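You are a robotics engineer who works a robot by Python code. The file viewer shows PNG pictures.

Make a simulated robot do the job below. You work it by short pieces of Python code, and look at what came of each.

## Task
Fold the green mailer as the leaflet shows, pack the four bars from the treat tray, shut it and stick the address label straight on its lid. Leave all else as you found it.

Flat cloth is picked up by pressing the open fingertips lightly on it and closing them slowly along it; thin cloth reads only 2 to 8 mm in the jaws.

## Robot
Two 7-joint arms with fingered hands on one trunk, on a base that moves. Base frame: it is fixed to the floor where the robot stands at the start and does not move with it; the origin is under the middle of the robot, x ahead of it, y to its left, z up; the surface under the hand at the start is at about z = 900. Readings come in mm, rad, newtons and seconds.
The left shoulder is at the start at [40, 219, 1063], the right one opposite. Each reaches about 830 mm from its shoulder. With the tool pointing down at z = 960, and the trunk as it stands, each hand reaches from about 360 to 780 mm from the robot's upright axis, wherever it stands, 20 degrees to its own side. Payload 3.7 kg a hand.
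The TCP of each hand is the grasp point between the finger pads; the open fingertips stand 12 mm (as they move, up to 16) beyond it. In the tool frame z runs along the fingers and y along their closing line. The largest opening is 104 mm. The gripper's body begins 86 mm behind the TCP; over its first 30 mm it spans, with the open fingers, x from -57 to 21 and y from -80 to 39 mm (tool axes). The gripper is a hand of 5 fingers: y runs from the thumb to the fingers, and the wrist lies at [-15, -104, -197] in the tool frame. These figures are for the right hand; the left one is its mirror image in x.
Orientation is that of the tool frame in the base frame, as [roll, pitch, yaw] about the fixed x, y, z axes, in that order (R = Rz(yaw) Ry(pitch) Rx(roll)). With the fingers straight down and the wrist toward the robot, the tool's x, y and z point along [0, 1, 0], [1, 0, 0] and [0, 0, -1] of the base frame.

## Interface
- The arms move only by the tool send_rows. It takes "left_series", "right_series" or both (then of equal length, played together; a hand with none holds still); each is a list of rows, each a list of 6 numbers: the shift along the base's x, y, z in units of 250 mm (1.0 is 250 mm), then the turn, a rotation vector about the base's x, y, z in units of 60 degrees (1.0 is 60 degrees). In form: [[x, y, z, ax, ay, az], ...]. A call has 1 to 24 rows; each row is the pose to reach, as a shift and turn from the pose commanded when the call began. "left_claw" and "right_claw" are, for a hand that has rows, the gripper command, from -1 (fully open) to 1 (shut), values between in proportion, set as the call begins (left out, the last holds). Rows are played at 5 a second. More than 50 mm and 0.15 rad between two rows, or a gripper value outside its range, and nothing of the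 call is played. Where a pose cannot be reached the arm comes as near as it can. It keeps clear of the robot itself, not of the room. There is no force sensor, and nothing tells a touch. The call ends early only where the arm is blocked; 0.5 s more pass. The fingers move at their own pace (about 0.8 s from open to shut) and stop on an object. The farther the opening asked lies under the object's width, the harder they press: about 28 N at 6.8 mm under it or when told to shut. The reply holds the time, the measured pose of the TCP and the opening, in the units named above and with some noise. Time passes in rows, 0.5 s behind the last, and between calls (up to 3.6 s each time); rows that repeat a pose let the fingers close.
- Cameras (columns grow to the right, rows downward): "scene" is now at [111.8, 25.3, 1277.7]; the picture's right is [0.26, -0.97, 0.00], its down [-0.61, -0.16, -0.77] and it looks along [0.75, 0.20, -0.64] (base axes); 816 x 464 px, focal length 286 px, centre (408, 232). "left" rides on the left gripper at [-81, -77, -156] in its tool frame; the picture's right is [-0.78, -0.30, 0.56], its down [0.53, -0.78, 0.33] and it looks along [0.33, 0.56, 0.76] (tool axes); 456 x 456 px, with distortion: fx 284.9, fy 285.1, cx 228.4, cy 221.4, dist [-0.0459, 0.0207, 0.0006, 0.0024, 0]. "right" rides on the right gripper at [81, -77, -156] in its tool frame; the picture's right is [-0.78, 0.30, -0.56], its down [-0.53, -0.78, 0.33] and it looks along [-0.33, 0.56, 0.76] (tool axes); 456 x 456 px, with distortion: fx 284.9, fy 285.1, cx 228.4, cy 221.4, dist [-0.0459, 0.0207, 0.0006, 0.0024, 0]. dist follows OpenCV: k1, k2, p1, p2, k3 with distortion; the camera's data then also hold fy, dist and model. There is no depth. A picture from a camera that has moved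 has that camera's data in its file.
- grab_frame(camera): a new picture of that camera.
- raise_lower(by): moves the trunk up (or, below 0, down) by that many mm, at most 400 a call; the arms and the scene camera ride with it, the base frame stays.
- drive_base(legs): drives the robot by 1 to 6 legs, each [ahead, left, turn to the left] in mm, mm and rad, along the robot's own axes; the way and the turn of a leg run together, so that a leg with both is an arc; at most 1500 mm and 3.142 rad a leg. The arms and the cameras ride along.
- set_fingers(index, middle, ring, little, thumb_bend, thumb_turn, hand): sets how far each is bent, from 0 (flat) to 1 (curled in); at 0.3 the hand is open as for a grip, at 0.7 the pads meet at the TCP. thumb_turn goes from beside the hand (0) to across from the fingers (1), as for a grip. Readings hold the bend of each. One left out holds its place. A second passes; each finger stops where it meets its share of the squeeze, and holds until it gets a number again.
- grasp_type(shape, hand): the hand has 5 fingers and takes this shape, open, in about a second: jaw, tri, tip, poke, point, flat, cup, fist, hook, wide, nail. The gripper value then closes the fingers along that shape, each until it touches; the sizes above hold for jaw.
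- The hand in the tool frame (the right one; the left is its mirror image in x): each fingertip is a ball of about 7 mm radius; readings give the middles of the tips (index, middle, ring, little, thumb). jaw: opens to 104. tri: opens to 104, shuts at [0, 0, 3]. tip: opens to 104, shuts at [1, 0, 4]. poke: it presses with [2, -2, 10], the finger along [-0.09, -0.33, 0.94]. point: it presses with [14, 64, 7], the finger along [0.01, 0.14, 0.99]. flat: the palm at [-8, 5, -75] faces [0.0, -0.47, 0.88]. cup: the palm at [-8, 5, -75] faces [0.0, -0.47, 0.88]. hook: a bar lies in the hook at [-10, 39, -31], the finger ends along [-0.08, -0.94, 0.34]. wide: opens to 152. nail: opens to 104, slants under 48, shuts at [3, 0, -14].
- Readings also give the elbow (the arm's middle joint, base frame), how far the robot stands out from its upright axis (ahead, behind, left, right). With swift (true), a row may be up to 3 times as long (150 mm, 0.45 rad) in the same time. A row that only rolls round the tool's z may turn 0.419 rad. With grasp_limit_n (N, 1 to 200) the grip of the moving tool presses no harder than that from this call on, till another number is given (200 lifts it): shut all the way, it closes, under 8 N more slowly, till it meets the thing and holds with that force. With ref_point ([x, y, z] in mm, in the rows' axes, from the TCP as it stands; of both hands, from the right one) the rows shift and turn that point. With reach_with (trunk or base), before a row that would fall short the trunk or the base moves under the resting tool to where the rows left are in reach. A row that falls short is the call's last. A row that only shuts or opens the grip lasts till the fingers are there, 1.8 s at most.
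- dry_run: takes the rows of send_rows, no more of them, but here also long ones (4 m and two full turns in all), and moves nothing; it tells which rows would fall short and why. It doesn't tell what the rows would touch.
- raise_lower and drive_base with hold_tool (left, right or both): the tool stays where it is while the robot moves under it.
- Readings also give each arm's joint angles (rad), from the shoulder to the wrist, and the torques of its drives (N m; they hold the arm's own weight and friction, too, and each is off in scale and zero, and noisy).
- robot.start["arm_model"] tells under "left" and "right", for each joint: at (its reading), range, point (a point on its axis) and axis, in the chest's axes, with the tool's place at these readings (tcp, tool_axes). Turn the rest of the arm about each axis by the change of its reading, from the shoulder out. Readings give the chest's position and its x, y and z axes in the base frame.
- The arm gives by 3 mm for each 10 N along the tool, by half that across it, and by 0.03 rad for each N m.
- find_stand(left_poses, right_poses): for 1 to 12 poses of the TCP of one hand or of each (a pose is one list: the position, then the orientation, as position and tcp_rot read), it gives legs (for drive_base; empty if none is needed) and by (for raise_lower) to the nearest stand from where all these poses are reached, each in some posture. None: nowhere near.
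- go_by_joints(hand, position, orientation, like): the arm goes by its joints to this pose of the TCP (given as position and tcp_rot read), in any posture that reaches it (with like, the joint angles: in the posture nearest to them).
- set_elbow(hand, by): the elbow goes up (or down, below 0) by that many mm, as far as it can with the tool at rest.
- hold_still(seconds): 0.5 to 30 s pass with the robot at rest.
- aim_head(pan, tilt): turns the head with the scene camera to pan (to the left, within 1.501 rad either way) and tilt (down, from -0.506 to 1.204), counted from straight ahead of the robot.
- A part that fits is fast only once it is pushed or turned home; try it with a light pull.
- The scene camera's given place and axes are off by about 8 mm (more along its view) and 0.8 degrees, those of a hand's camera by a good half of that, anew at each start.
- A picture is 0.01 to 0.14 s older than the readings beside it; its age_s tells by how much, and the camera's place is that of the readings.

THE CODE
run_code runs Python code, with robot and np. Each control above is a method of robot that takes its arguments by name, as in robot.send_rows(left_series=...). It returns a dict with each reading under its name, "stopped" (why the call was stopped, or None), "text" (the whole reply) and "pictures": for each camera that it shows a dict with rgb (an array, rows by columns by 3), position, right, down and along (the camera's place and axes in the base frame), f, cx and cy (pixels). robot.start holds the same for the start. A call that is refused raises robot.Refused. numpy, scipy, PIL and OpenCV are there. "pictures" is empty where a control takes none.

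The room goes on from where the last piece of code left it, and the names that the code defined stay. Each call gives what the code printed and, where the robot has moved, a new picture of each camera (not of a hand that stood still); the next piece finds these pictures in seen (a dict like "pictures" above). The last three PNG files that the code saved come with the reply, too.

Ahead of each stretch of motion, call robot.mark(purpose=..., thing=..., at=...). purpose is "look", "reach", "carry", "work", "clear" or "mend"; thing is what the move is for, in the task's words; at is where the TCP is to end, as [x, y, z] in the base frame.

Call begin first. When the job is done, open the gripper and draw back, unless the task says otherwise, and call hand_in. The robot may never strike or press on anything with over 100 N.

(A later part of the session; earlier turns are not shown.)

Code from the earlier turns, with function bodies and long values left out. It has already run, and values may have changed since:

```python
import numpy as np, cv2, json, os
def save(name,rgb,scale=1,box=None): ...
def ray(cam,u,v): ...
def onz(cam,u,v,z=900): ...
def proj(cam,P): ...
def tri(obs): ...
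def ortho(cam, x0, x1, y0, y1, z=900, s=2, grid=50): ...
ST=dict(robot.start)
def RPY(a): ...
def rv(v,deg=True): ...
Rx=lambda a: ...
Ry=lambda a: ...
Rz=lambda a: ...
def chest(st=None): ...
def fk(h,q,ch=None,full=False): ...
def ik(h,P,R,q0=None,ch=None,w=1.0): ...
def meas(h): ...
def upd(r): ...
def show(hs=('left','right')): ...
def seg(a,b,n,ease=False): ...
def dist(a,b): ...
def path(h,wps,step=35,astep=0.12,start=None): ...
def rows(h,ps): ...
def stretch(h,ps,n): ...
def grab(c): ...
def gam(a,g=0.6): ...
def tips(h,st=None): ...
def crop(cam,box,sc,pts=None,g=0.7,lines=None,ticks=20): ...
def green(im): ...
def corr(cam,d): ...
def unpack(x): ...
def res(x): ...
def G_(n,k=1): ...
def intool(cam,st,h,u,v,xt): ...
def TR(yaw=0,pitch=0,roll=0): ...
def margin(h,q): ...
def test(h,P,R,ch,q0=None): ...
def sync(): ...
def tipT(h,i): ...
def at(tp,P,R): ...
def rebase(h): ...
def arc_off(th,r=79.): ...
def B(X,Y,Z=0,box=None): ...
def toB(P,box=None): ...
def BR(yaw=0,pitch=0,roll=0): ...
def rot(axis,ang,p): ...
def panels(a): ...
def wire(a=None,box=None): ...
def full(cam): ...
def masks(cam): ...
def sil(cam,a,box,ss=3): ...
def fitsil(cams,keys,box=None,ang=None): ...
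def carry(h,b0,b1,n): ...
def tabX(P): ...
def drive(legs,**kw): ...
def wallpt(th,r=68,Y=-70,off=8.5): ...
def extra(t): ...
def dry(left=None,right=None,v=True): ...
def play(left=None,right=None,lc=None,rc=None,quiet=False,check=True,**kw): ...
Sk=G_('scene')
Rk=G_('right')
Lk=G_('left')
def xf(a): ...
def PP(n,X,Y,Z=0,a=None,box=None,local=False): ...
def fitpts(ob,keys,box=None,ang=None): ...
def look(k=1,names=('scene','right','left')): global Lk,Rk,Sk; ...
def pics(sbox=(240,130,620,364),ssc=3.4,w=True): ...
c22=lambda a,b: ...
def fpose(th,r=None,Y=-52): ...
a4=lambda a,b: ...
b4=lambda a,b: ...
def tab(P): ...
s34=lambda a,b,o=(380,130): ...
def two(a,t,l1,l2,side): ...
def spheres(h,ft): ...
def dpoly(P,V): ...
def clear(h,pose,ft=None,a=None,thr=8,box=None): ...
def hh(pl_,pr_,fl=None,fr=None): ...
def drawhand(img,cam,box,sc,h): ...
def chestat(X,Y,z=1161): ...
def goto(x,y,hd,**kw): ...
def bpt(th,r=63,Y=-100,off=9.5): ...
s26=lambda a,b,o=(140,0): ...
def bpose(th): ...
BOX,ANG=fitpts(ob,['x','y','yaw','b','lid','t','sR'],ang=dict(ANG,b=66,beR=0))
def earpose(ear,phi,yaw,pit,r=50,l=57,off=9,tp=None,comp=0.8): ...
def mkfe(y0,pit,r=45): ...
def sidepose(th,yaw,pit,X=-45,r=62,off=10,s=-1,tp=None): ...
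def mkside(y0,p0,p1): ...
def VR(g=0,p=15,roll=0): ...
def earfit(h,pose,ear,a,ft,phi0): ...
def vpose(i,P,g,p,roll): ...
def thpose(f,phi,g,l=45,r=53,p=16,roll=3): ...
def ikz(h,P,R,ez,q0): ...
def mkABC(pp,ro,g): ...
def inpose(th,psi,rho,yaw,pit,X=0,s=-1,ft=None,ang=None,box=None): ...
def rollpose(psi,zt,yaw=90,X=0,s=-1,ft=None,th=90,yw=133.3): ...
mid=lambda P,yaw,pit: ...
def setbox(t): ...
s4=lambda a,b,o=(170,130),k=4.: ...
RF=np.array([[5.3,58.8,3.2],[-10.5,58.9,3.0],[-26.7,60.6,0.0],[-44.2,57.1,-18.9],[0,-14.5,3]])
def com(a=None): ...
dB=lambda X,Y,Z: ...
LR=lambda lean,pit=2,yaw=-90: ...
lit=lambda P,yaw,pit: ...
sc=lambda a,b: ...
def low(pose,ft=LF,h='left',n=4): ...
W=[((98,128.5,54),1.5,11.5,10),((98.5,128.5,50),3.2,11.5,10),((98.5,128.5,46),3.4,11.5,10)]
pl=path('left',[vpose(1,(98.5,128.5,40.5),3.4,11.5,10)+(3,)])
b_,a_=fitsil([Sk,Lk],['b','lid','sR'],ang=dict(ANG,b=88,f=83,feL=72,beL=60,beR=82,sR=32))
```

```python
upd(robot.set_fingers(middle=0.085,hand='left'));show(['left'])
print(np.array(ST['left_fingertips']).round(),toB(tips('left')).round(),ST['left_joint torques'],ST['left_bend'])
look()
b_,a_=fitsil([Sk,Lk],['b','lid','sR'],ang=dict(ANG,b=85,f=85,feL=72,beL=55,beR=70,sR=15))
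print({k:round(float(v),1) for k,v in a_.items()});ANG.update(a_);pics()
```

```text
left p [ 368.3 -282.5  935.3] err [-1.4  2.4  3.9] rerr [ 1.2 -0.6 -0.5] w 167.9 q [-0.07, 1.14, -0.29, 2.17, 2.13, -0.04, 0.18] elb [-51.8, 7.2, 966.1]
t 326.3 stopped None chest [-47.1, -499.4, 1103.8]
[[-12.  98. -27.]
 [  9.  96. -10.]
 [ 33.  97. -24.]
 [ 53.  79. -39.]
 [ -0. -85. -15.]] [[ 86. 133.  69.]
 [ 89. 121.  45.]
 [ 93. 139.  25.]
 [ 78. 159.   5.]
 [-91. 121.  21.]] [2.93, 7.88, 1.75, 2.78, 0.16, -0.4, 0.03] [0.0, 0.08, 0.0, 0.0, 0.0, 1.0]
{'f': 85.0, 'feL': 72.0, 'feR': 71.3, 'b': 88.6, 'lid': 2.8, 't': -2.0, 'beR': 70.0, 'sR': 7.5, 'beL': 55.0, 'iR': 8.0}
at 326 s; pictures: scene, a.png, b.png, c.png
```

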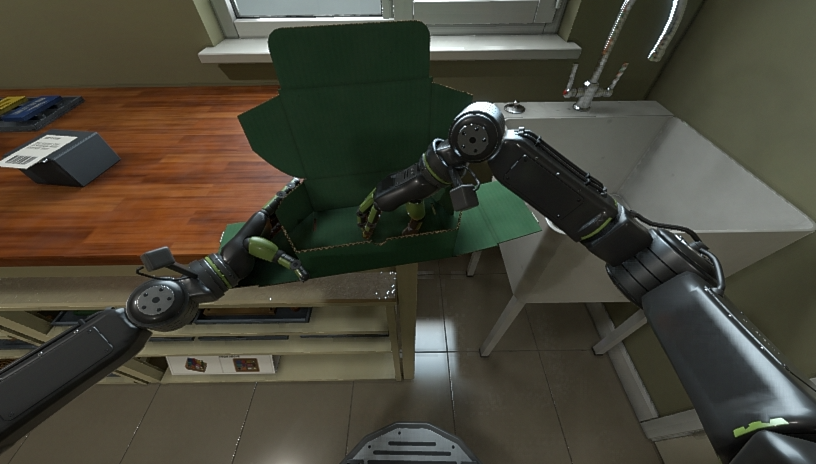

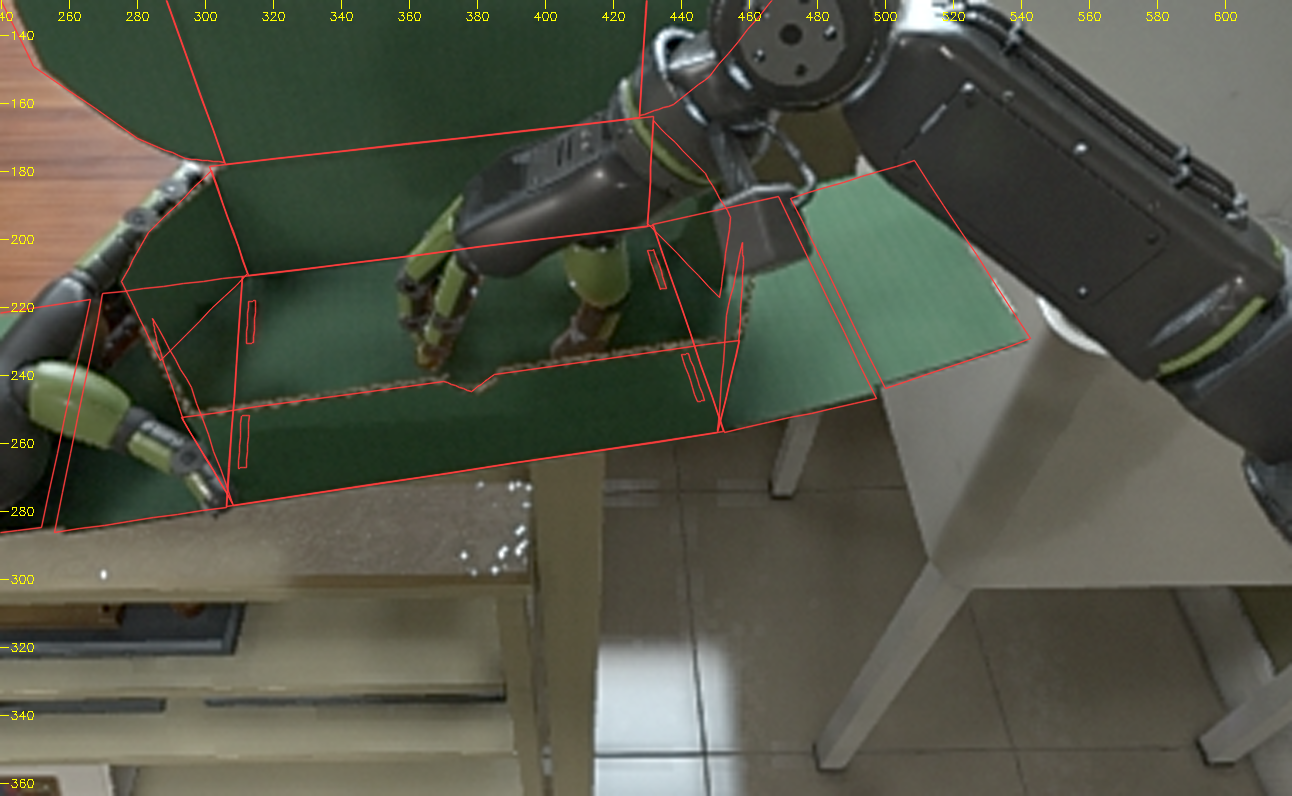

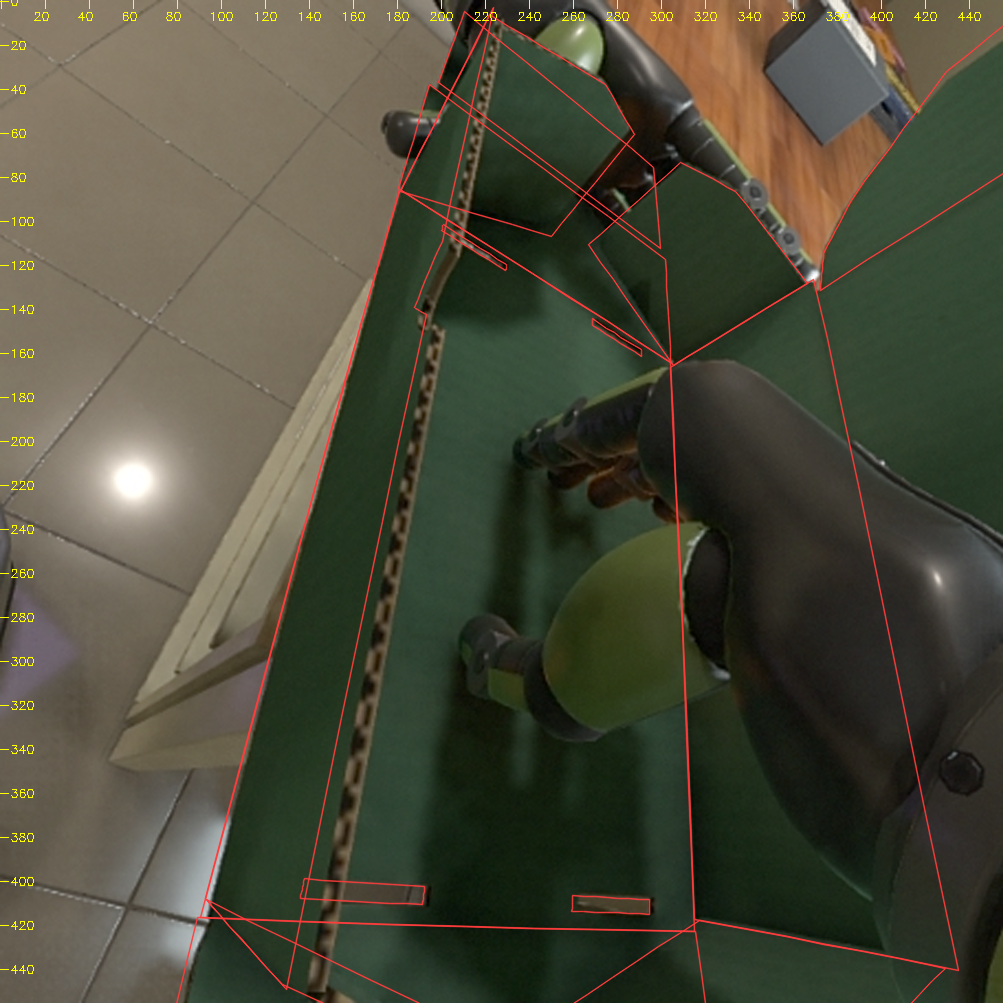

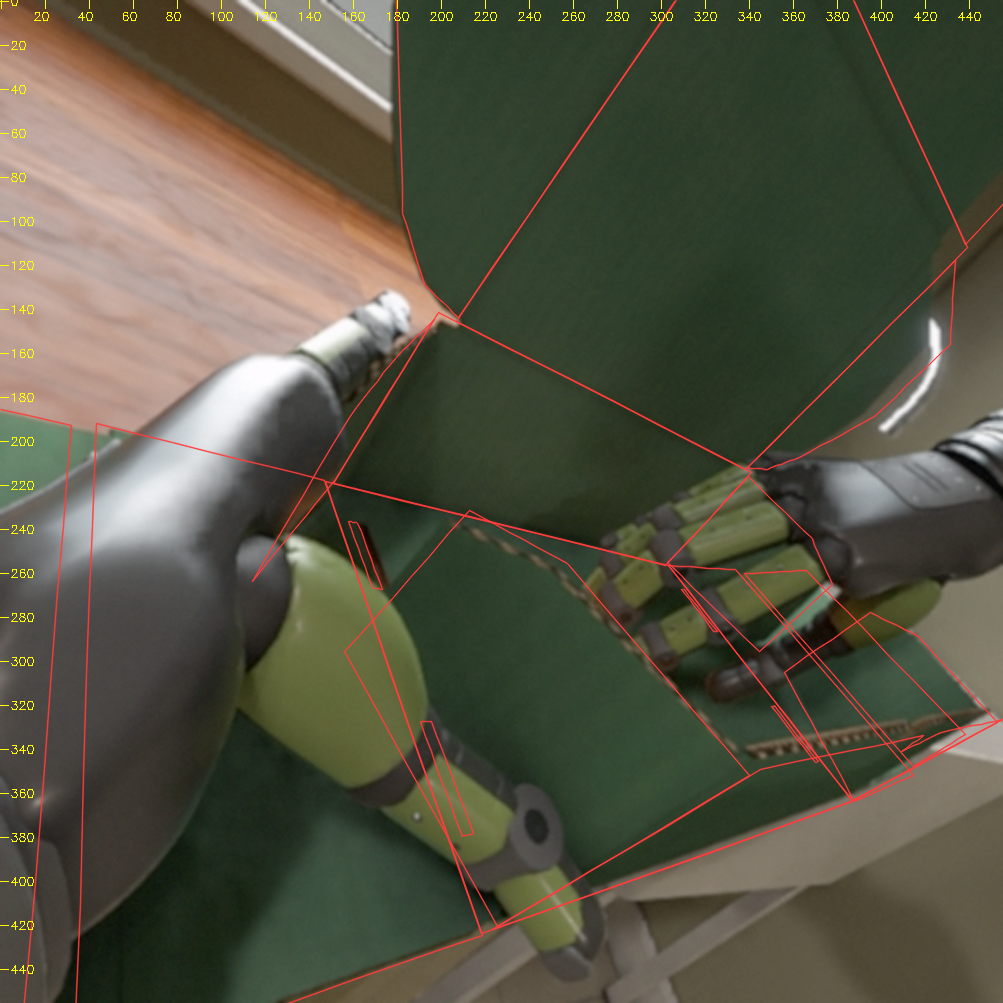

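```python
ANG.update(f=86.5,feR=68,beR=68)
N,C,r_=spheres('left',ST['left_fingertips']);P=toB(meas('left')[0]+C@meas('left')[1].T)
for n in('palm','littleP','little','wrist'):
    i=min([i for i in range(len(N)) if N[i]==n],key=lambda i:P[i,2]-r_[i]);print(n,P[i].round(),round(P[i,2]-r_[i],1),tab(B(*P[i])).round())
W=[((1,15,35),78,2,30),((-3,-25,92),84,2,35),((-8,-140,99),90,0,40),((-8,-168,72),90,0,30),((-8,-166,28),90,0,25),((-8,-135,28),90,0,16),((-8,-80,28),90,0,14),((-8,-84,60),90,0,20),((-8,-110,100),90,0,25)]
pr=path('right',[mid(*w[:3])+(w[3],) for w in W])
for ps in pr: print(toB(ps[0]+ps[1]@RF[1]).round(),clear('right',ps,RF))
print(dry(right=pr))
N,C,r_=spheres('right',RF)
for n in('index','middle','ring','little'):
    print(n,[C[i].round().tolist() for i in range(len(N)) if N[i]==n][::2])
```

```text
palm [ 19. 192.  12.] -1.4 [ 31. 282.]
littleP [ 50. 175.   8.] -0.6 [ 64. 270.]
little [ 78. 159.   5.] -1.9 [ 95. 260.]
wrist [-117.  302.   42.] -4.2 [-121.  368.]
[ 2. 17. 18.] thumb/floor:7
[ 1. 15. 35.] 
[-0.  2. 54.] 
[ -2. -12.  73.] 
[ -3. -25.  92.] 
[ -5. -63.  94.] 
[  -6. -102.   97.] 
[  -8. -140.   99.] 
[  -8. -154.   85.] 
[  -8. -168.   72.] 
[  -8. -167.   50.] 
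[  -8. -166.   28.] thumb/iR:-1 middle/feR:4 middleP/feR:4 ring/beR:7
[  -8. -150.   28.] ring/beR:-6 middle/feR:-4 index/feR:-2 middleP/feR:0 little/beR:0 ringP/beR:1 thumb/iR:3 indexP/feR:5
[  -8. -135.   28.] indexP/feR:-9 index/feR:-9 little/beR:-8 ring/beR:2 ringP/beR:3 littleP/beR:3 middle/feR:6 thumb/iR:7
[  -8. -121.   28.] little/beR:-3 littleP/beR:-3 indexP/feR:-1 index/feR:2
[  -8. -108.   28.] littleP/beR:6 little/beR:7
[ -8. -94.  28.] 
[ -8. -80.  28.] thumb/feR:-2
[ -8. -82.  44.] thumb/feR:-0
[ -8. -84.  60.] thumb/feR:1
[ -8. -97.  80.] 
[  -8. -110.  100.] 
every row is in reach
True
index [[6.0, 48.0, -34.0], [6.0, 52.0, -22.0], [6.0, 55.0, -9.0], [5.0, 59.0, 3.0]]
middle [[-11.0, 66.0, -40.0], [-11.0, 64.0, -28.0], [-11.0, 62.0, -16.0], [-11.0, 60.0, -3.0]]
ring [[-27.0, 55.0, -41.0], [-27.0, 57.0, -27.0], [-27.0, 59.0, -14.0], [-27.0, 61.0, 0.0]]
little [[-44.0, 40.0, -46.0], [-44.0, 47.0, -35.0], [-44.0, 54.0, -24.0]]
at 326 s; pictures: scene
```

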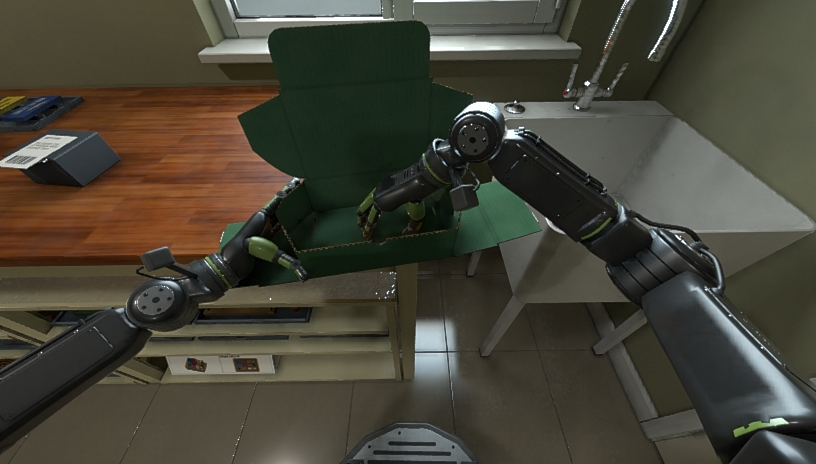

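```python
pl=path('left',[vpose(1,(98.5,128.5,35.5),3.4,11.5,10)+(3,)])
play(left=pl);print(ST['left_joint torques'],toB(tips('left')).round().tolist())
W=[((1,15,35),78,2,30),((-3,-25,92),84,2,35),((-8,-135,99),90,0,40),((-8,-170,74),90,-2,30),((-8,-168,36),90,-3,25)]
pr=path('right',[mid(*w[:3])+(w[3],) for w in W])
robot.mark(purpose='reach',thing='right ears of the green mailer',at=pr[-1][0].tolist())
play(right=pr);show(['left'])
look();pics()
```

```text
left p [ 369.2 -282.8  933.6] err [-0.5  2.1  7.2] rerr [ 2.1 -0.9 -0.3] w 167.4 q [-0.06, 1.15, -0.3, 2.16, 2.12, -0.04, 0.18] elb [-48.7, 7.9, 967.8]
t 327.2 stopped None chest [-47.6, -499.9, 1103.9]
[-0.61, 7.77, -1.41, 0.85, 0.08, -1.22, 0.21] [[85.0, 131.0, 68.0], [90.0, 120.0, 42.0], [94.0, 139.0, 25.0], [76.0, 155.0, 6.0], [-89.0, 120.0, 20.0]]
right p [ 455.1 -606.2  945.2] err [ 0.9 -0.2  1.1] rerr [ 0.2  0.2 -0. ] w 56.6 q [1.22, 0.61, -0.83, 1.44, 1.72, -1.73, -0.96] elb [287.5, -857.4, 1024.5]
t 330.1 stopped None chest [-46.5, -501.5, 1104.0]
left p [ 369.8 -284.6  932.8] err [0.1 0.3 6.4] rerr [ 2.6 -1.   0.1] w 167.8 q [-0.06, 1.16, -0.31, 2.17, 2.11, -0.02, 0.18] elb [-47.2, 9.6, 971.8]
t 330.1 stopped None chest [-46.5, -501.5, 1104.0]
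at 330 s; pictures: scene, right, a.png, b.png, c.png
```

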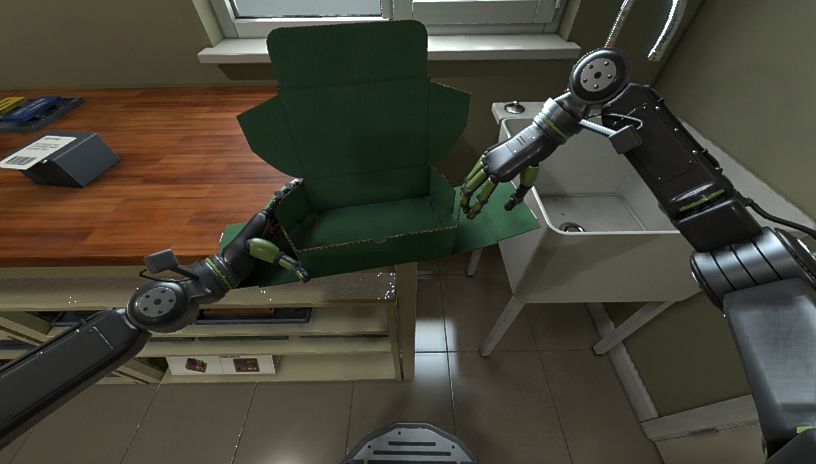

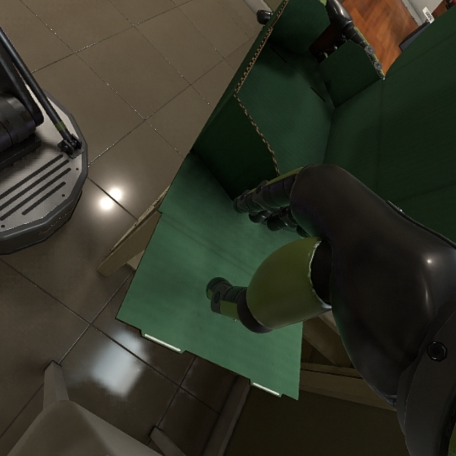

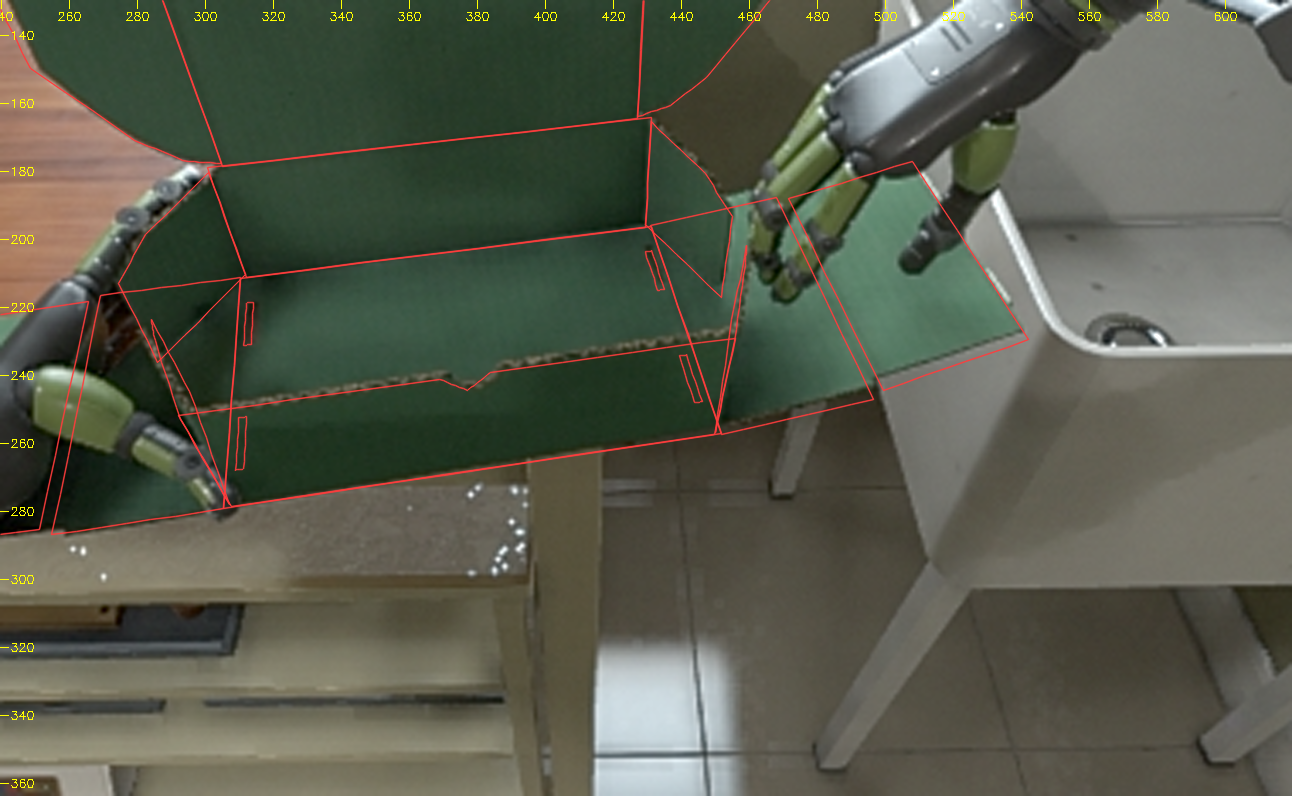

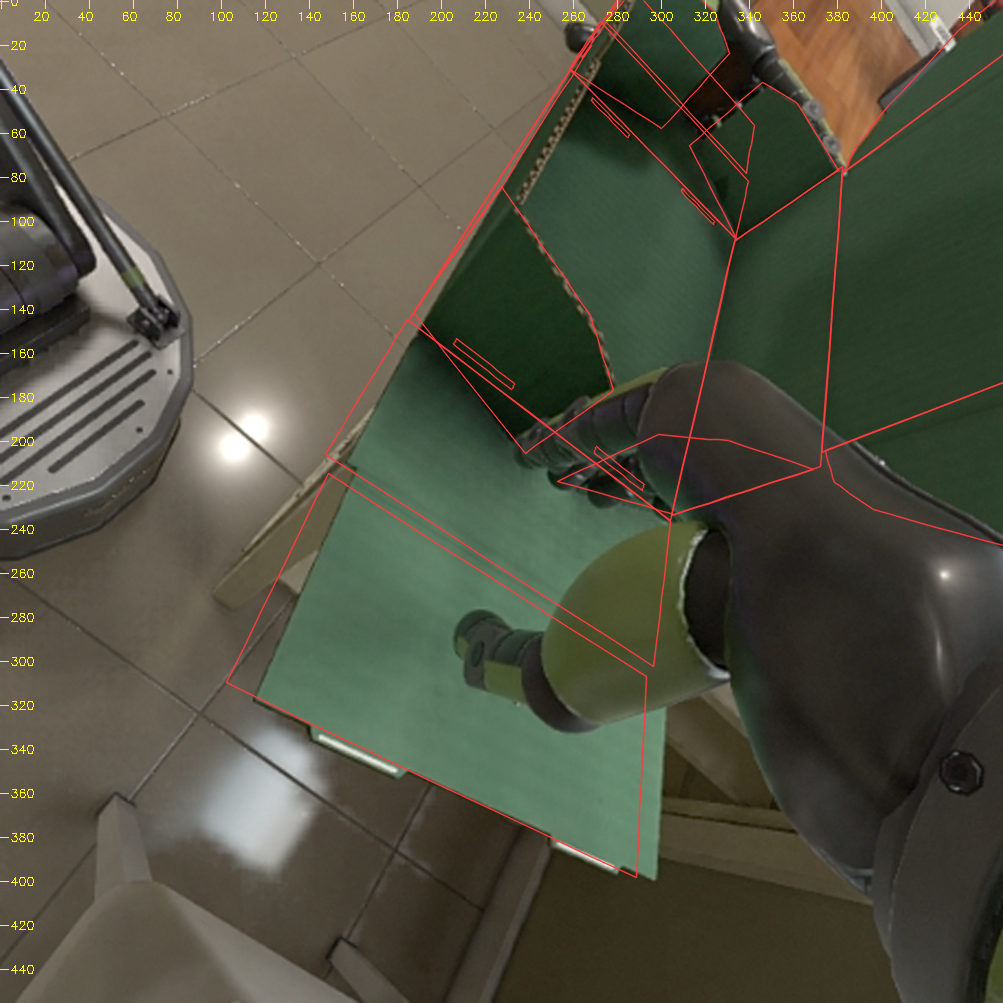

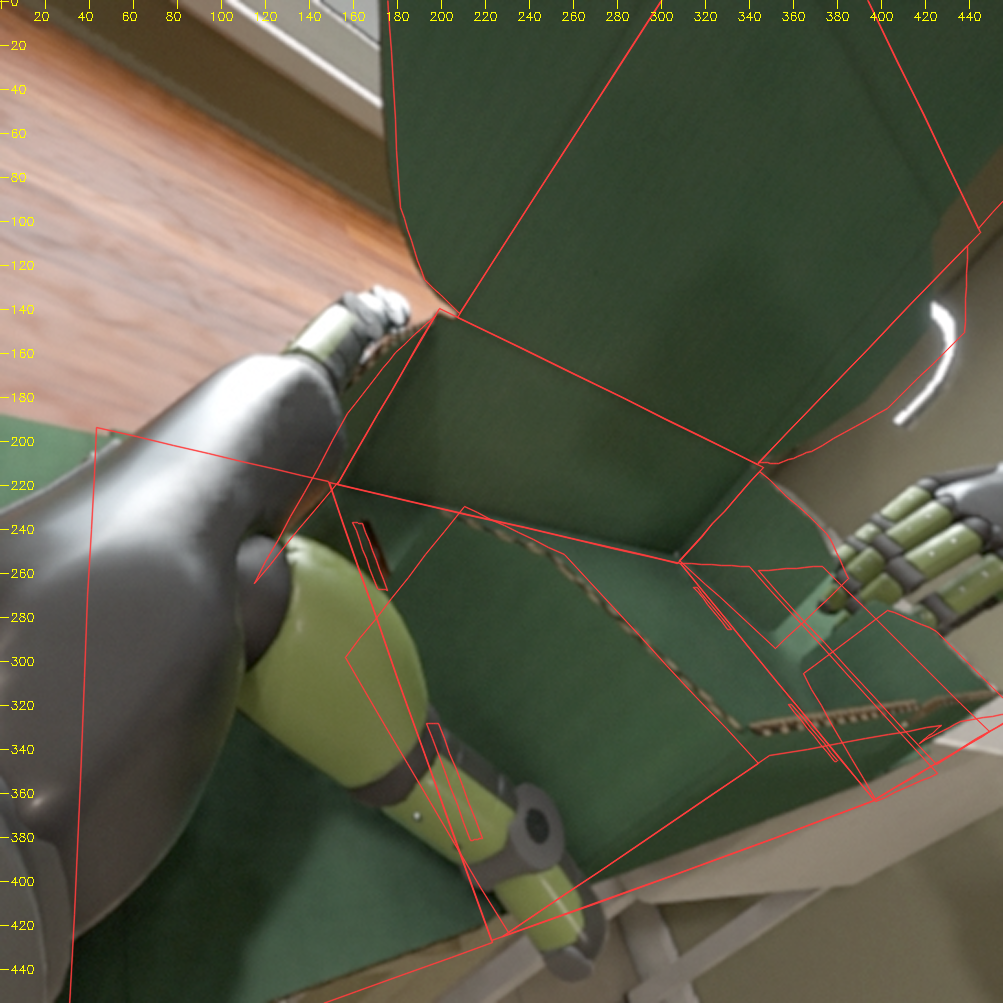

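```python
o=(240,130)
ob=[(Rk,'iR',-73.5,-286.5,c22(254,698)),(Rk,'iR',73.5,-286.5,c22(657,880)),(Rk,'sR',-80.5,-203.5,c22(356,470)),(Rk,'floor',-80,-124,c22(418,333)),
(Sk,'floor',-80,-124,s34(720,432,o)),(Sk,'sR',-80.5,-203.5,s34(872,390,o)),(Sk,'iR',-73.5,-286.5,s34(1025,333,o)),(Sk,'b',159.5,-120.5,s34(650,118,o)),(Sk,'b',159.5,120.5,s34(208,172,o)),(Sk,'f',-159,120.5,s34(190,412,o)),(Sk,'f',-159,-120.5,s34(733,330,o))]
b_,a_=fitpts(ob,['x','y','yaw','sR','iR','f','b']);print(b_,{k:round(float(v),1) for k,v in a_.items()})
BOX.update(b_);ANG.update(a_)
W=[((-8,-140,31),90,-2,16),((-8,-105,27),90,0,14),((-8,-80,27),90,0,10),((-8,-80,27),90,0,10),((-8,-88,60),90,0,20),((-8,-104,102),90,0,25)]
pr=path('right',[mid(*w[:3])+(w[3],) for w in W])
robot.mark(purpose='work',thing='fold the right ears in',at=pr[-5][0].tolist())
play(right=pr[:-4]);print(np.array(ST['right_fingertips']).round().tolist());look();pics()
```

```text
res [[0.2, 0.3], [-0.1, 0.8], [-7.4, -0.5], [0.2, -0.9], [0.1, -2.6], [-0.4, -0.3], [-0.6, -2.1], [-0.0, -0.1], [-0.9, 0.0], [-2.3, -0.1], [0.6, -0.2]]
{'c': array([ 410.3, -382.8,  902. ]), 'yaw': np.float64(17.620895096527295)} {'f': 85.7, 'feL': 72.0, 'feR': 68.0, 'b': 93.3, 'lid': 2.8, 't': -2.0, 'beR': 68.0, 'sR': 6.9, 'beL': 55.0, 'iR': 10.2}
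right p [ 436.5 -520.7  930.9] err [ 1.7  0.1 -1.1] rerr [ 0.1 -0.1 -0.2] w 61.3 q [1.18, 0.47, -0.86, 1.49, 1.66, -1.62, -0.84] elb [302.2, -814.6, 1007.4]
t 333.1 stopped None chest [-46.7, -501.0, 1104.0]
[[7.0, 62.0, 2.0], [-11.0, 58.0, 4.0], [-27.0, 61.0, 1.0], [-42.0, 58.0, -20.0], [0.0, -14.0, 2.0]]
at 333 s; pictures: scene, right, left, a.png, b.png, c.png
```

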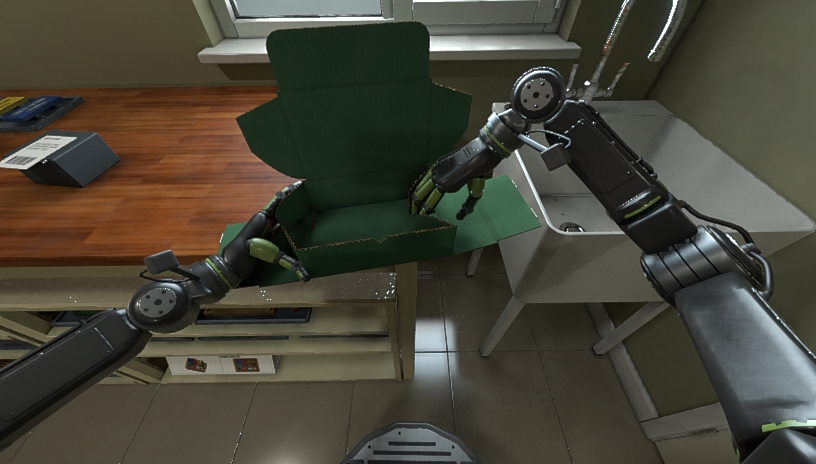

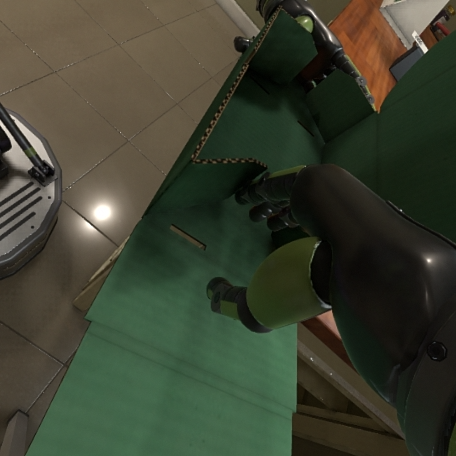

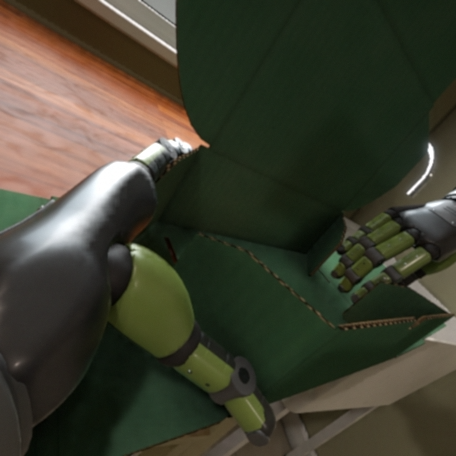

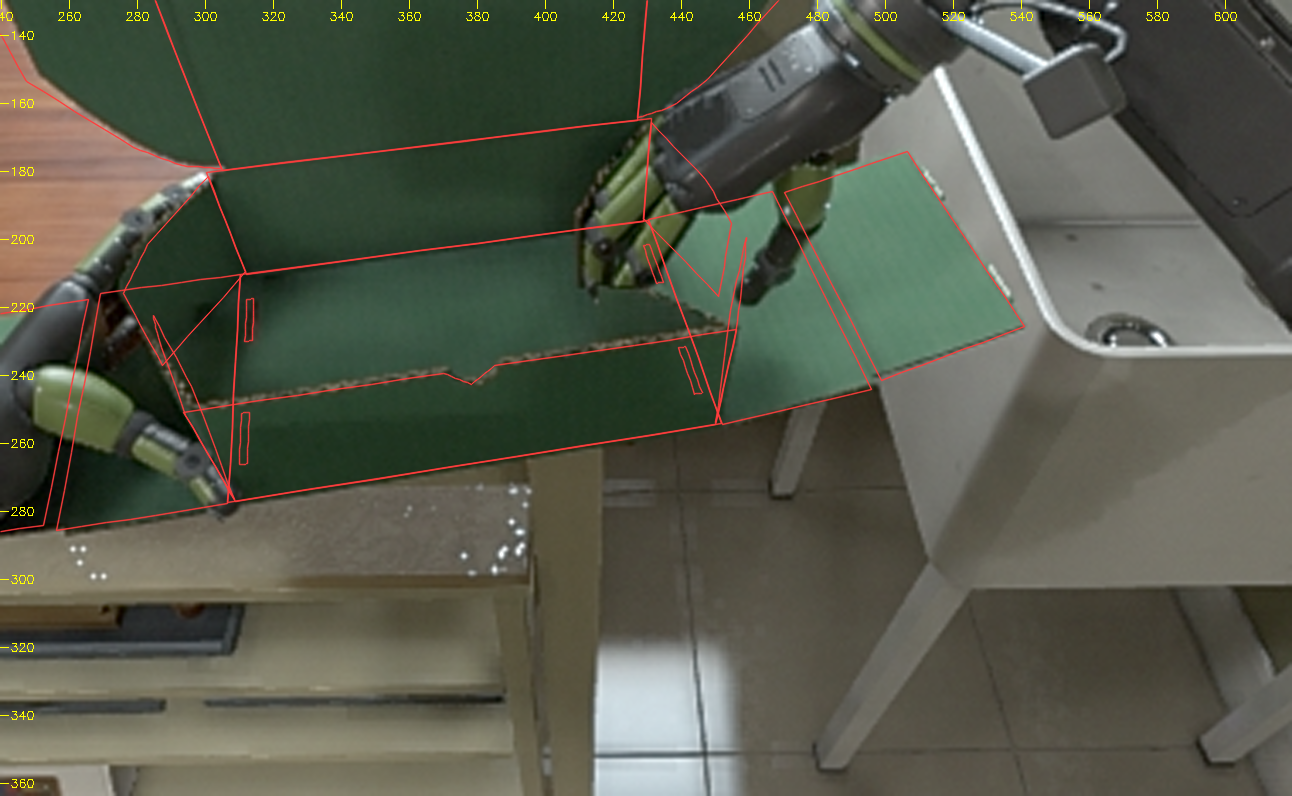

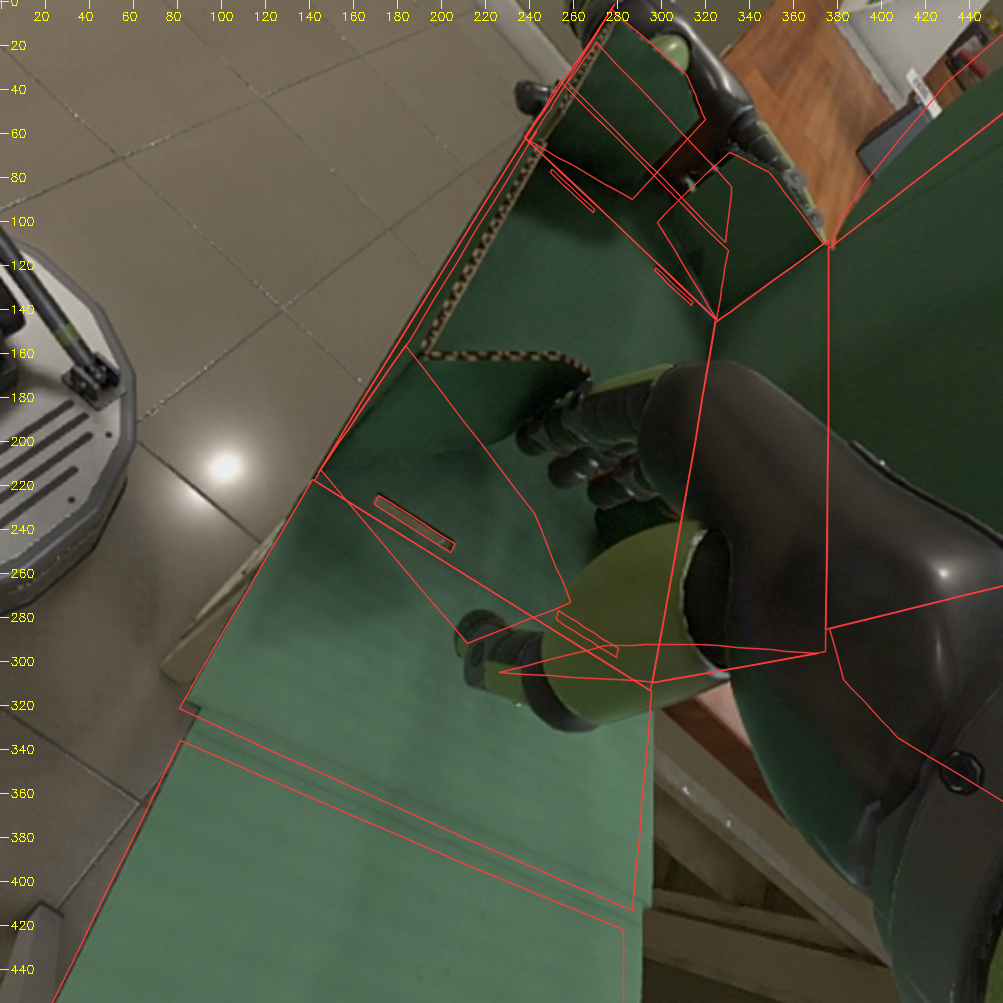

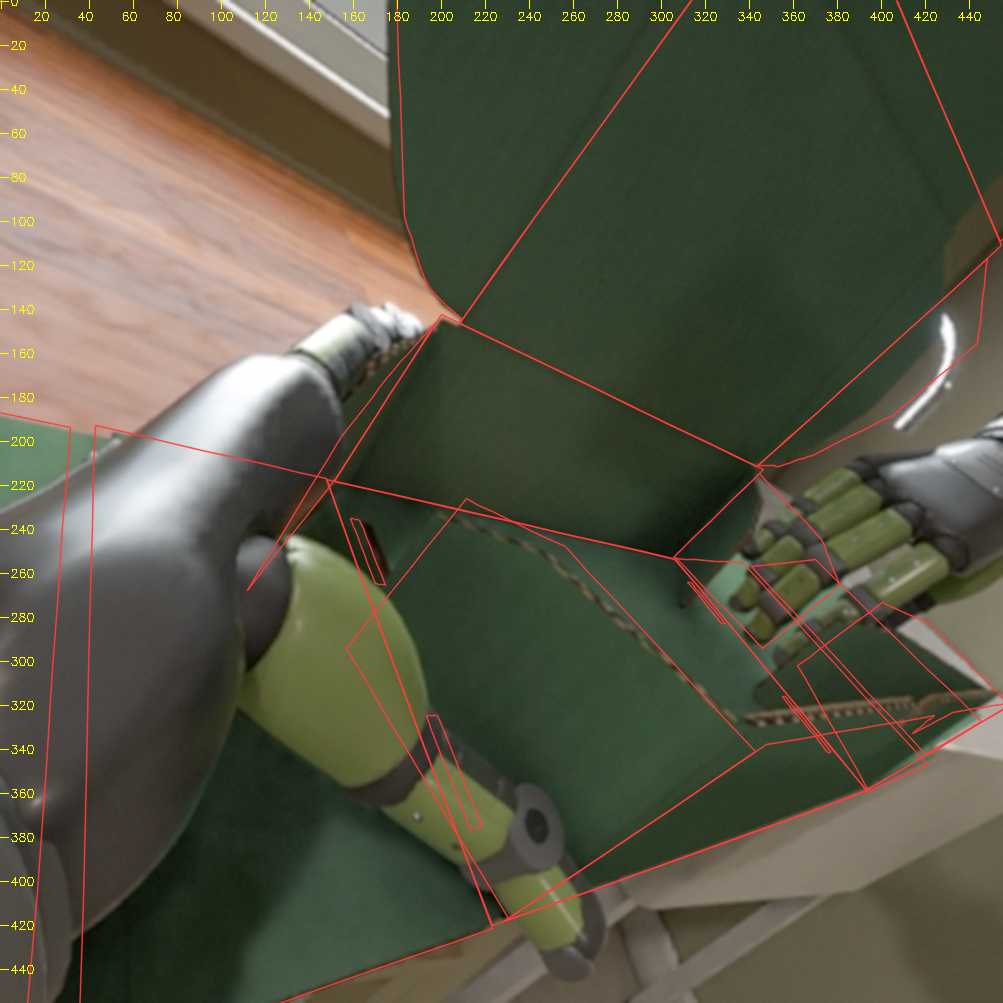

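```python
W=[((-8,-72,27),90,0,5),((-8,-80,62),90,0,20),((-8,-112,104),90,2,28)]
pr=path('right',[mid(*w[:3])+(w[3],) for w in W])
play(right=pr);look();pics()
```

```text
right p [ 447.4 -552.7 1009.8] err [ 2.9 -1.4  2.9] rerr [-0.  -0.2 -0.4] w 56.1 q [1.32, 0.5, -0.8, 1.41, 1.78, -1.74, -0.83] elb [311.1, -825.0, 1047.7]
t 336.1 stopped None chest [-47.3, -500.8, 1102.7]
at 336 s; pictures: scene, right, a.png, b.png, c.png
```

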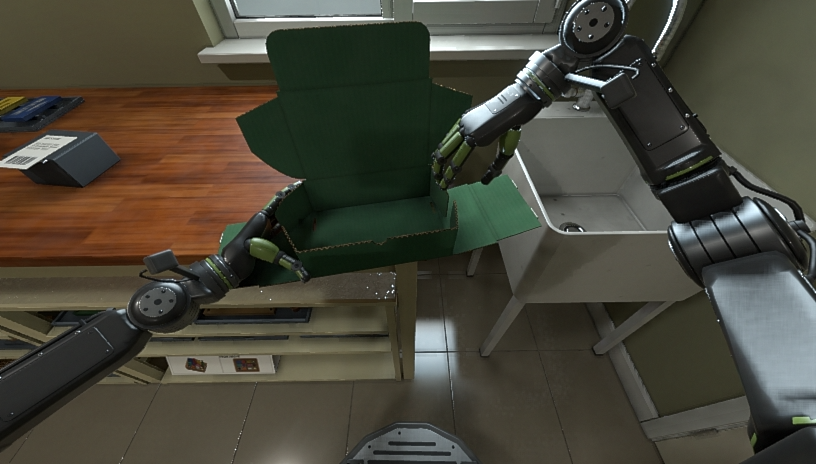

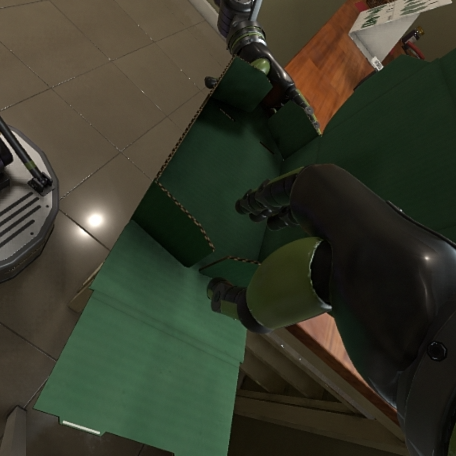

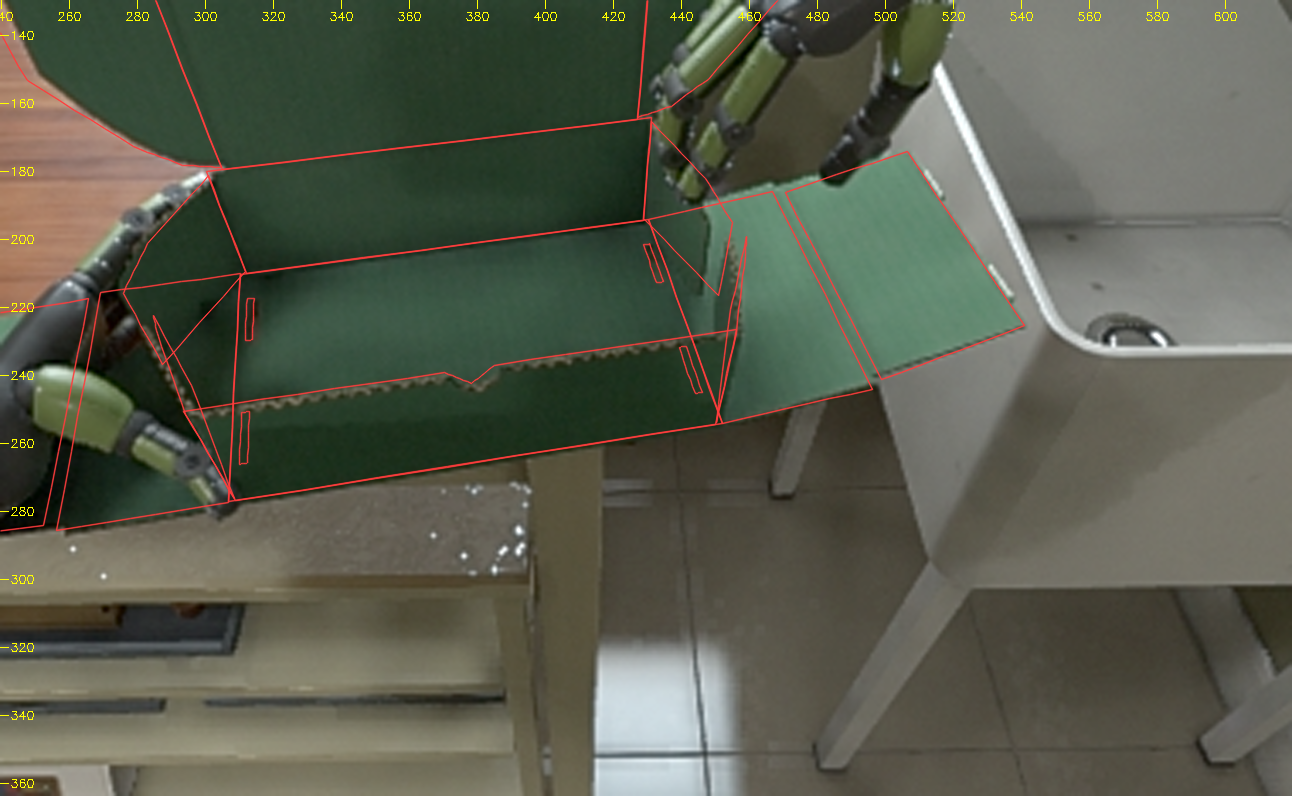

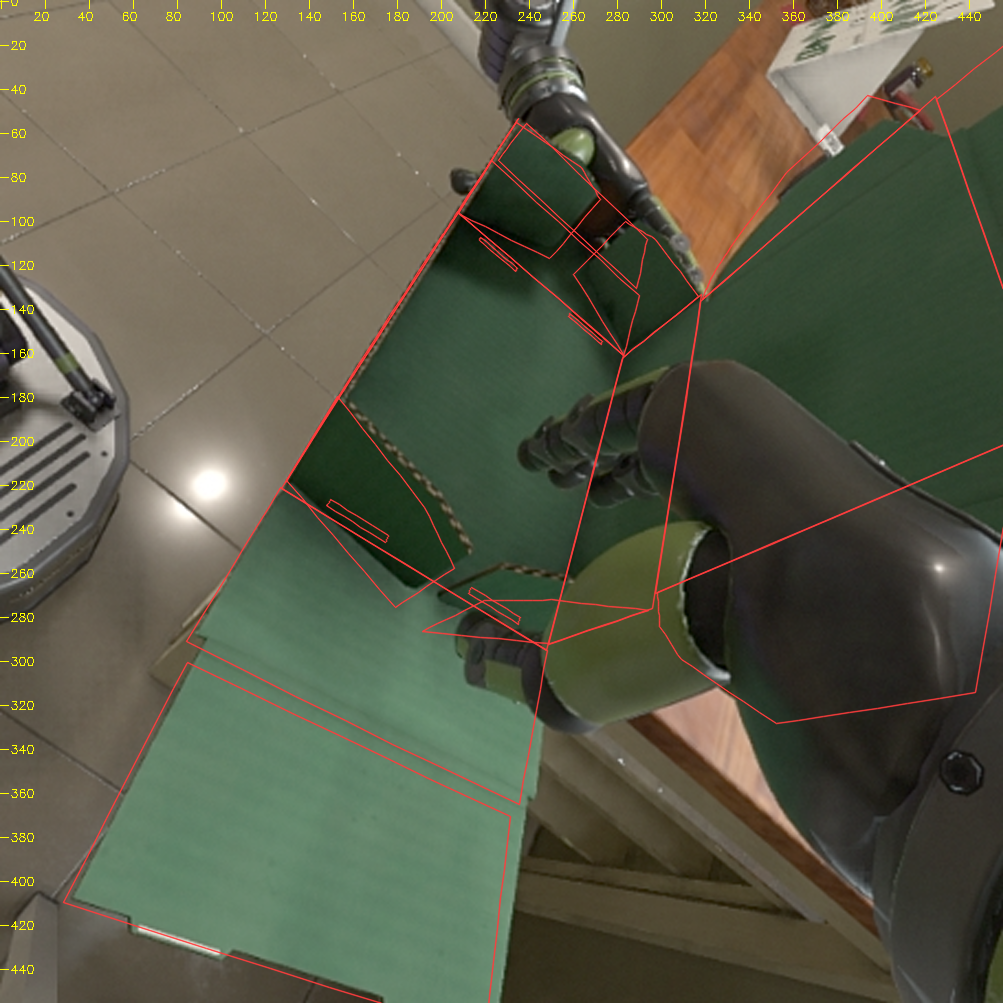

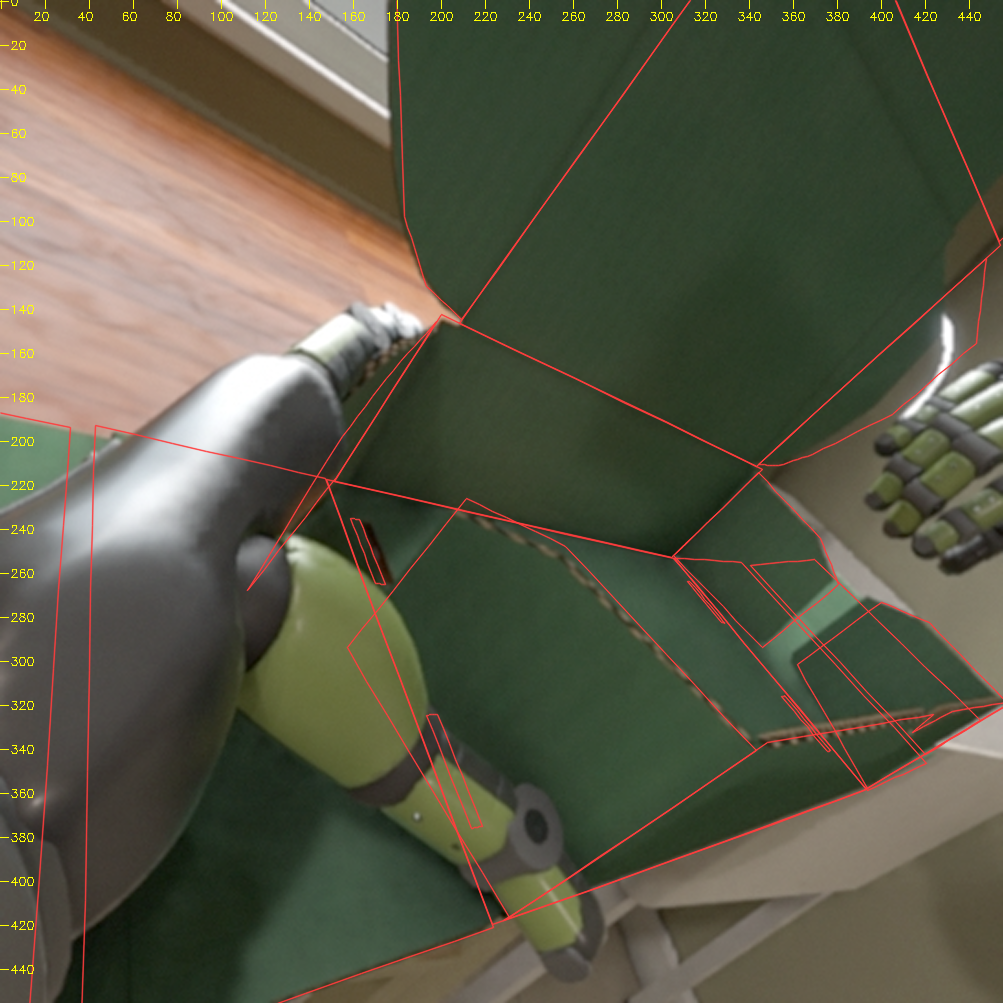

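```python
upd(robot.set_fingers(middle=0.035,hand='left'));show(['left'])
print(toB(tips('left')).round().tolist(),ST['left_joint torques'],ST['left_bend'])
look(3)
ANG.update(feR=79,beR=81,b=87,lid=1)
save('a.png',crop(Sk,(230,10,560,300),3.4,lines=wire()));save('b.png',crop(Rk,full(Rk),2.2,lines=wire()));save('c.png',crop(Lk,full(Lk),2.2,lines=wire()))
```

```text
left p [ 368.3 -284.1  933.1] err [-1.4  0.8  6.7] rerr [ 2.6 -1.3 -0.3] w 167.1 q [-0.06, 1.15, -0.3, 2.17, 2.11, -0.03, 0.17] elb [-48.1, 7.2, 969.3]
t 336.9 stopped None chest [-47.4, -501.1, 1102.7]
[[82.0, 130.0, 68.0], [91.0, 124.0, 47.0], [90.0, 138.0, 25.0], [74.0, 156.0, 5.0], [-94.0, 121.0, 17.0]] [-1.48, 7.41, -0.64, -1.08, 0.38, -0.88, 0.39] [0.0, 0.03, 0.0, 0.0, 0.0, 1.0]
at 337 s; pictures: scene, left, a.png, b.png, c.png
```

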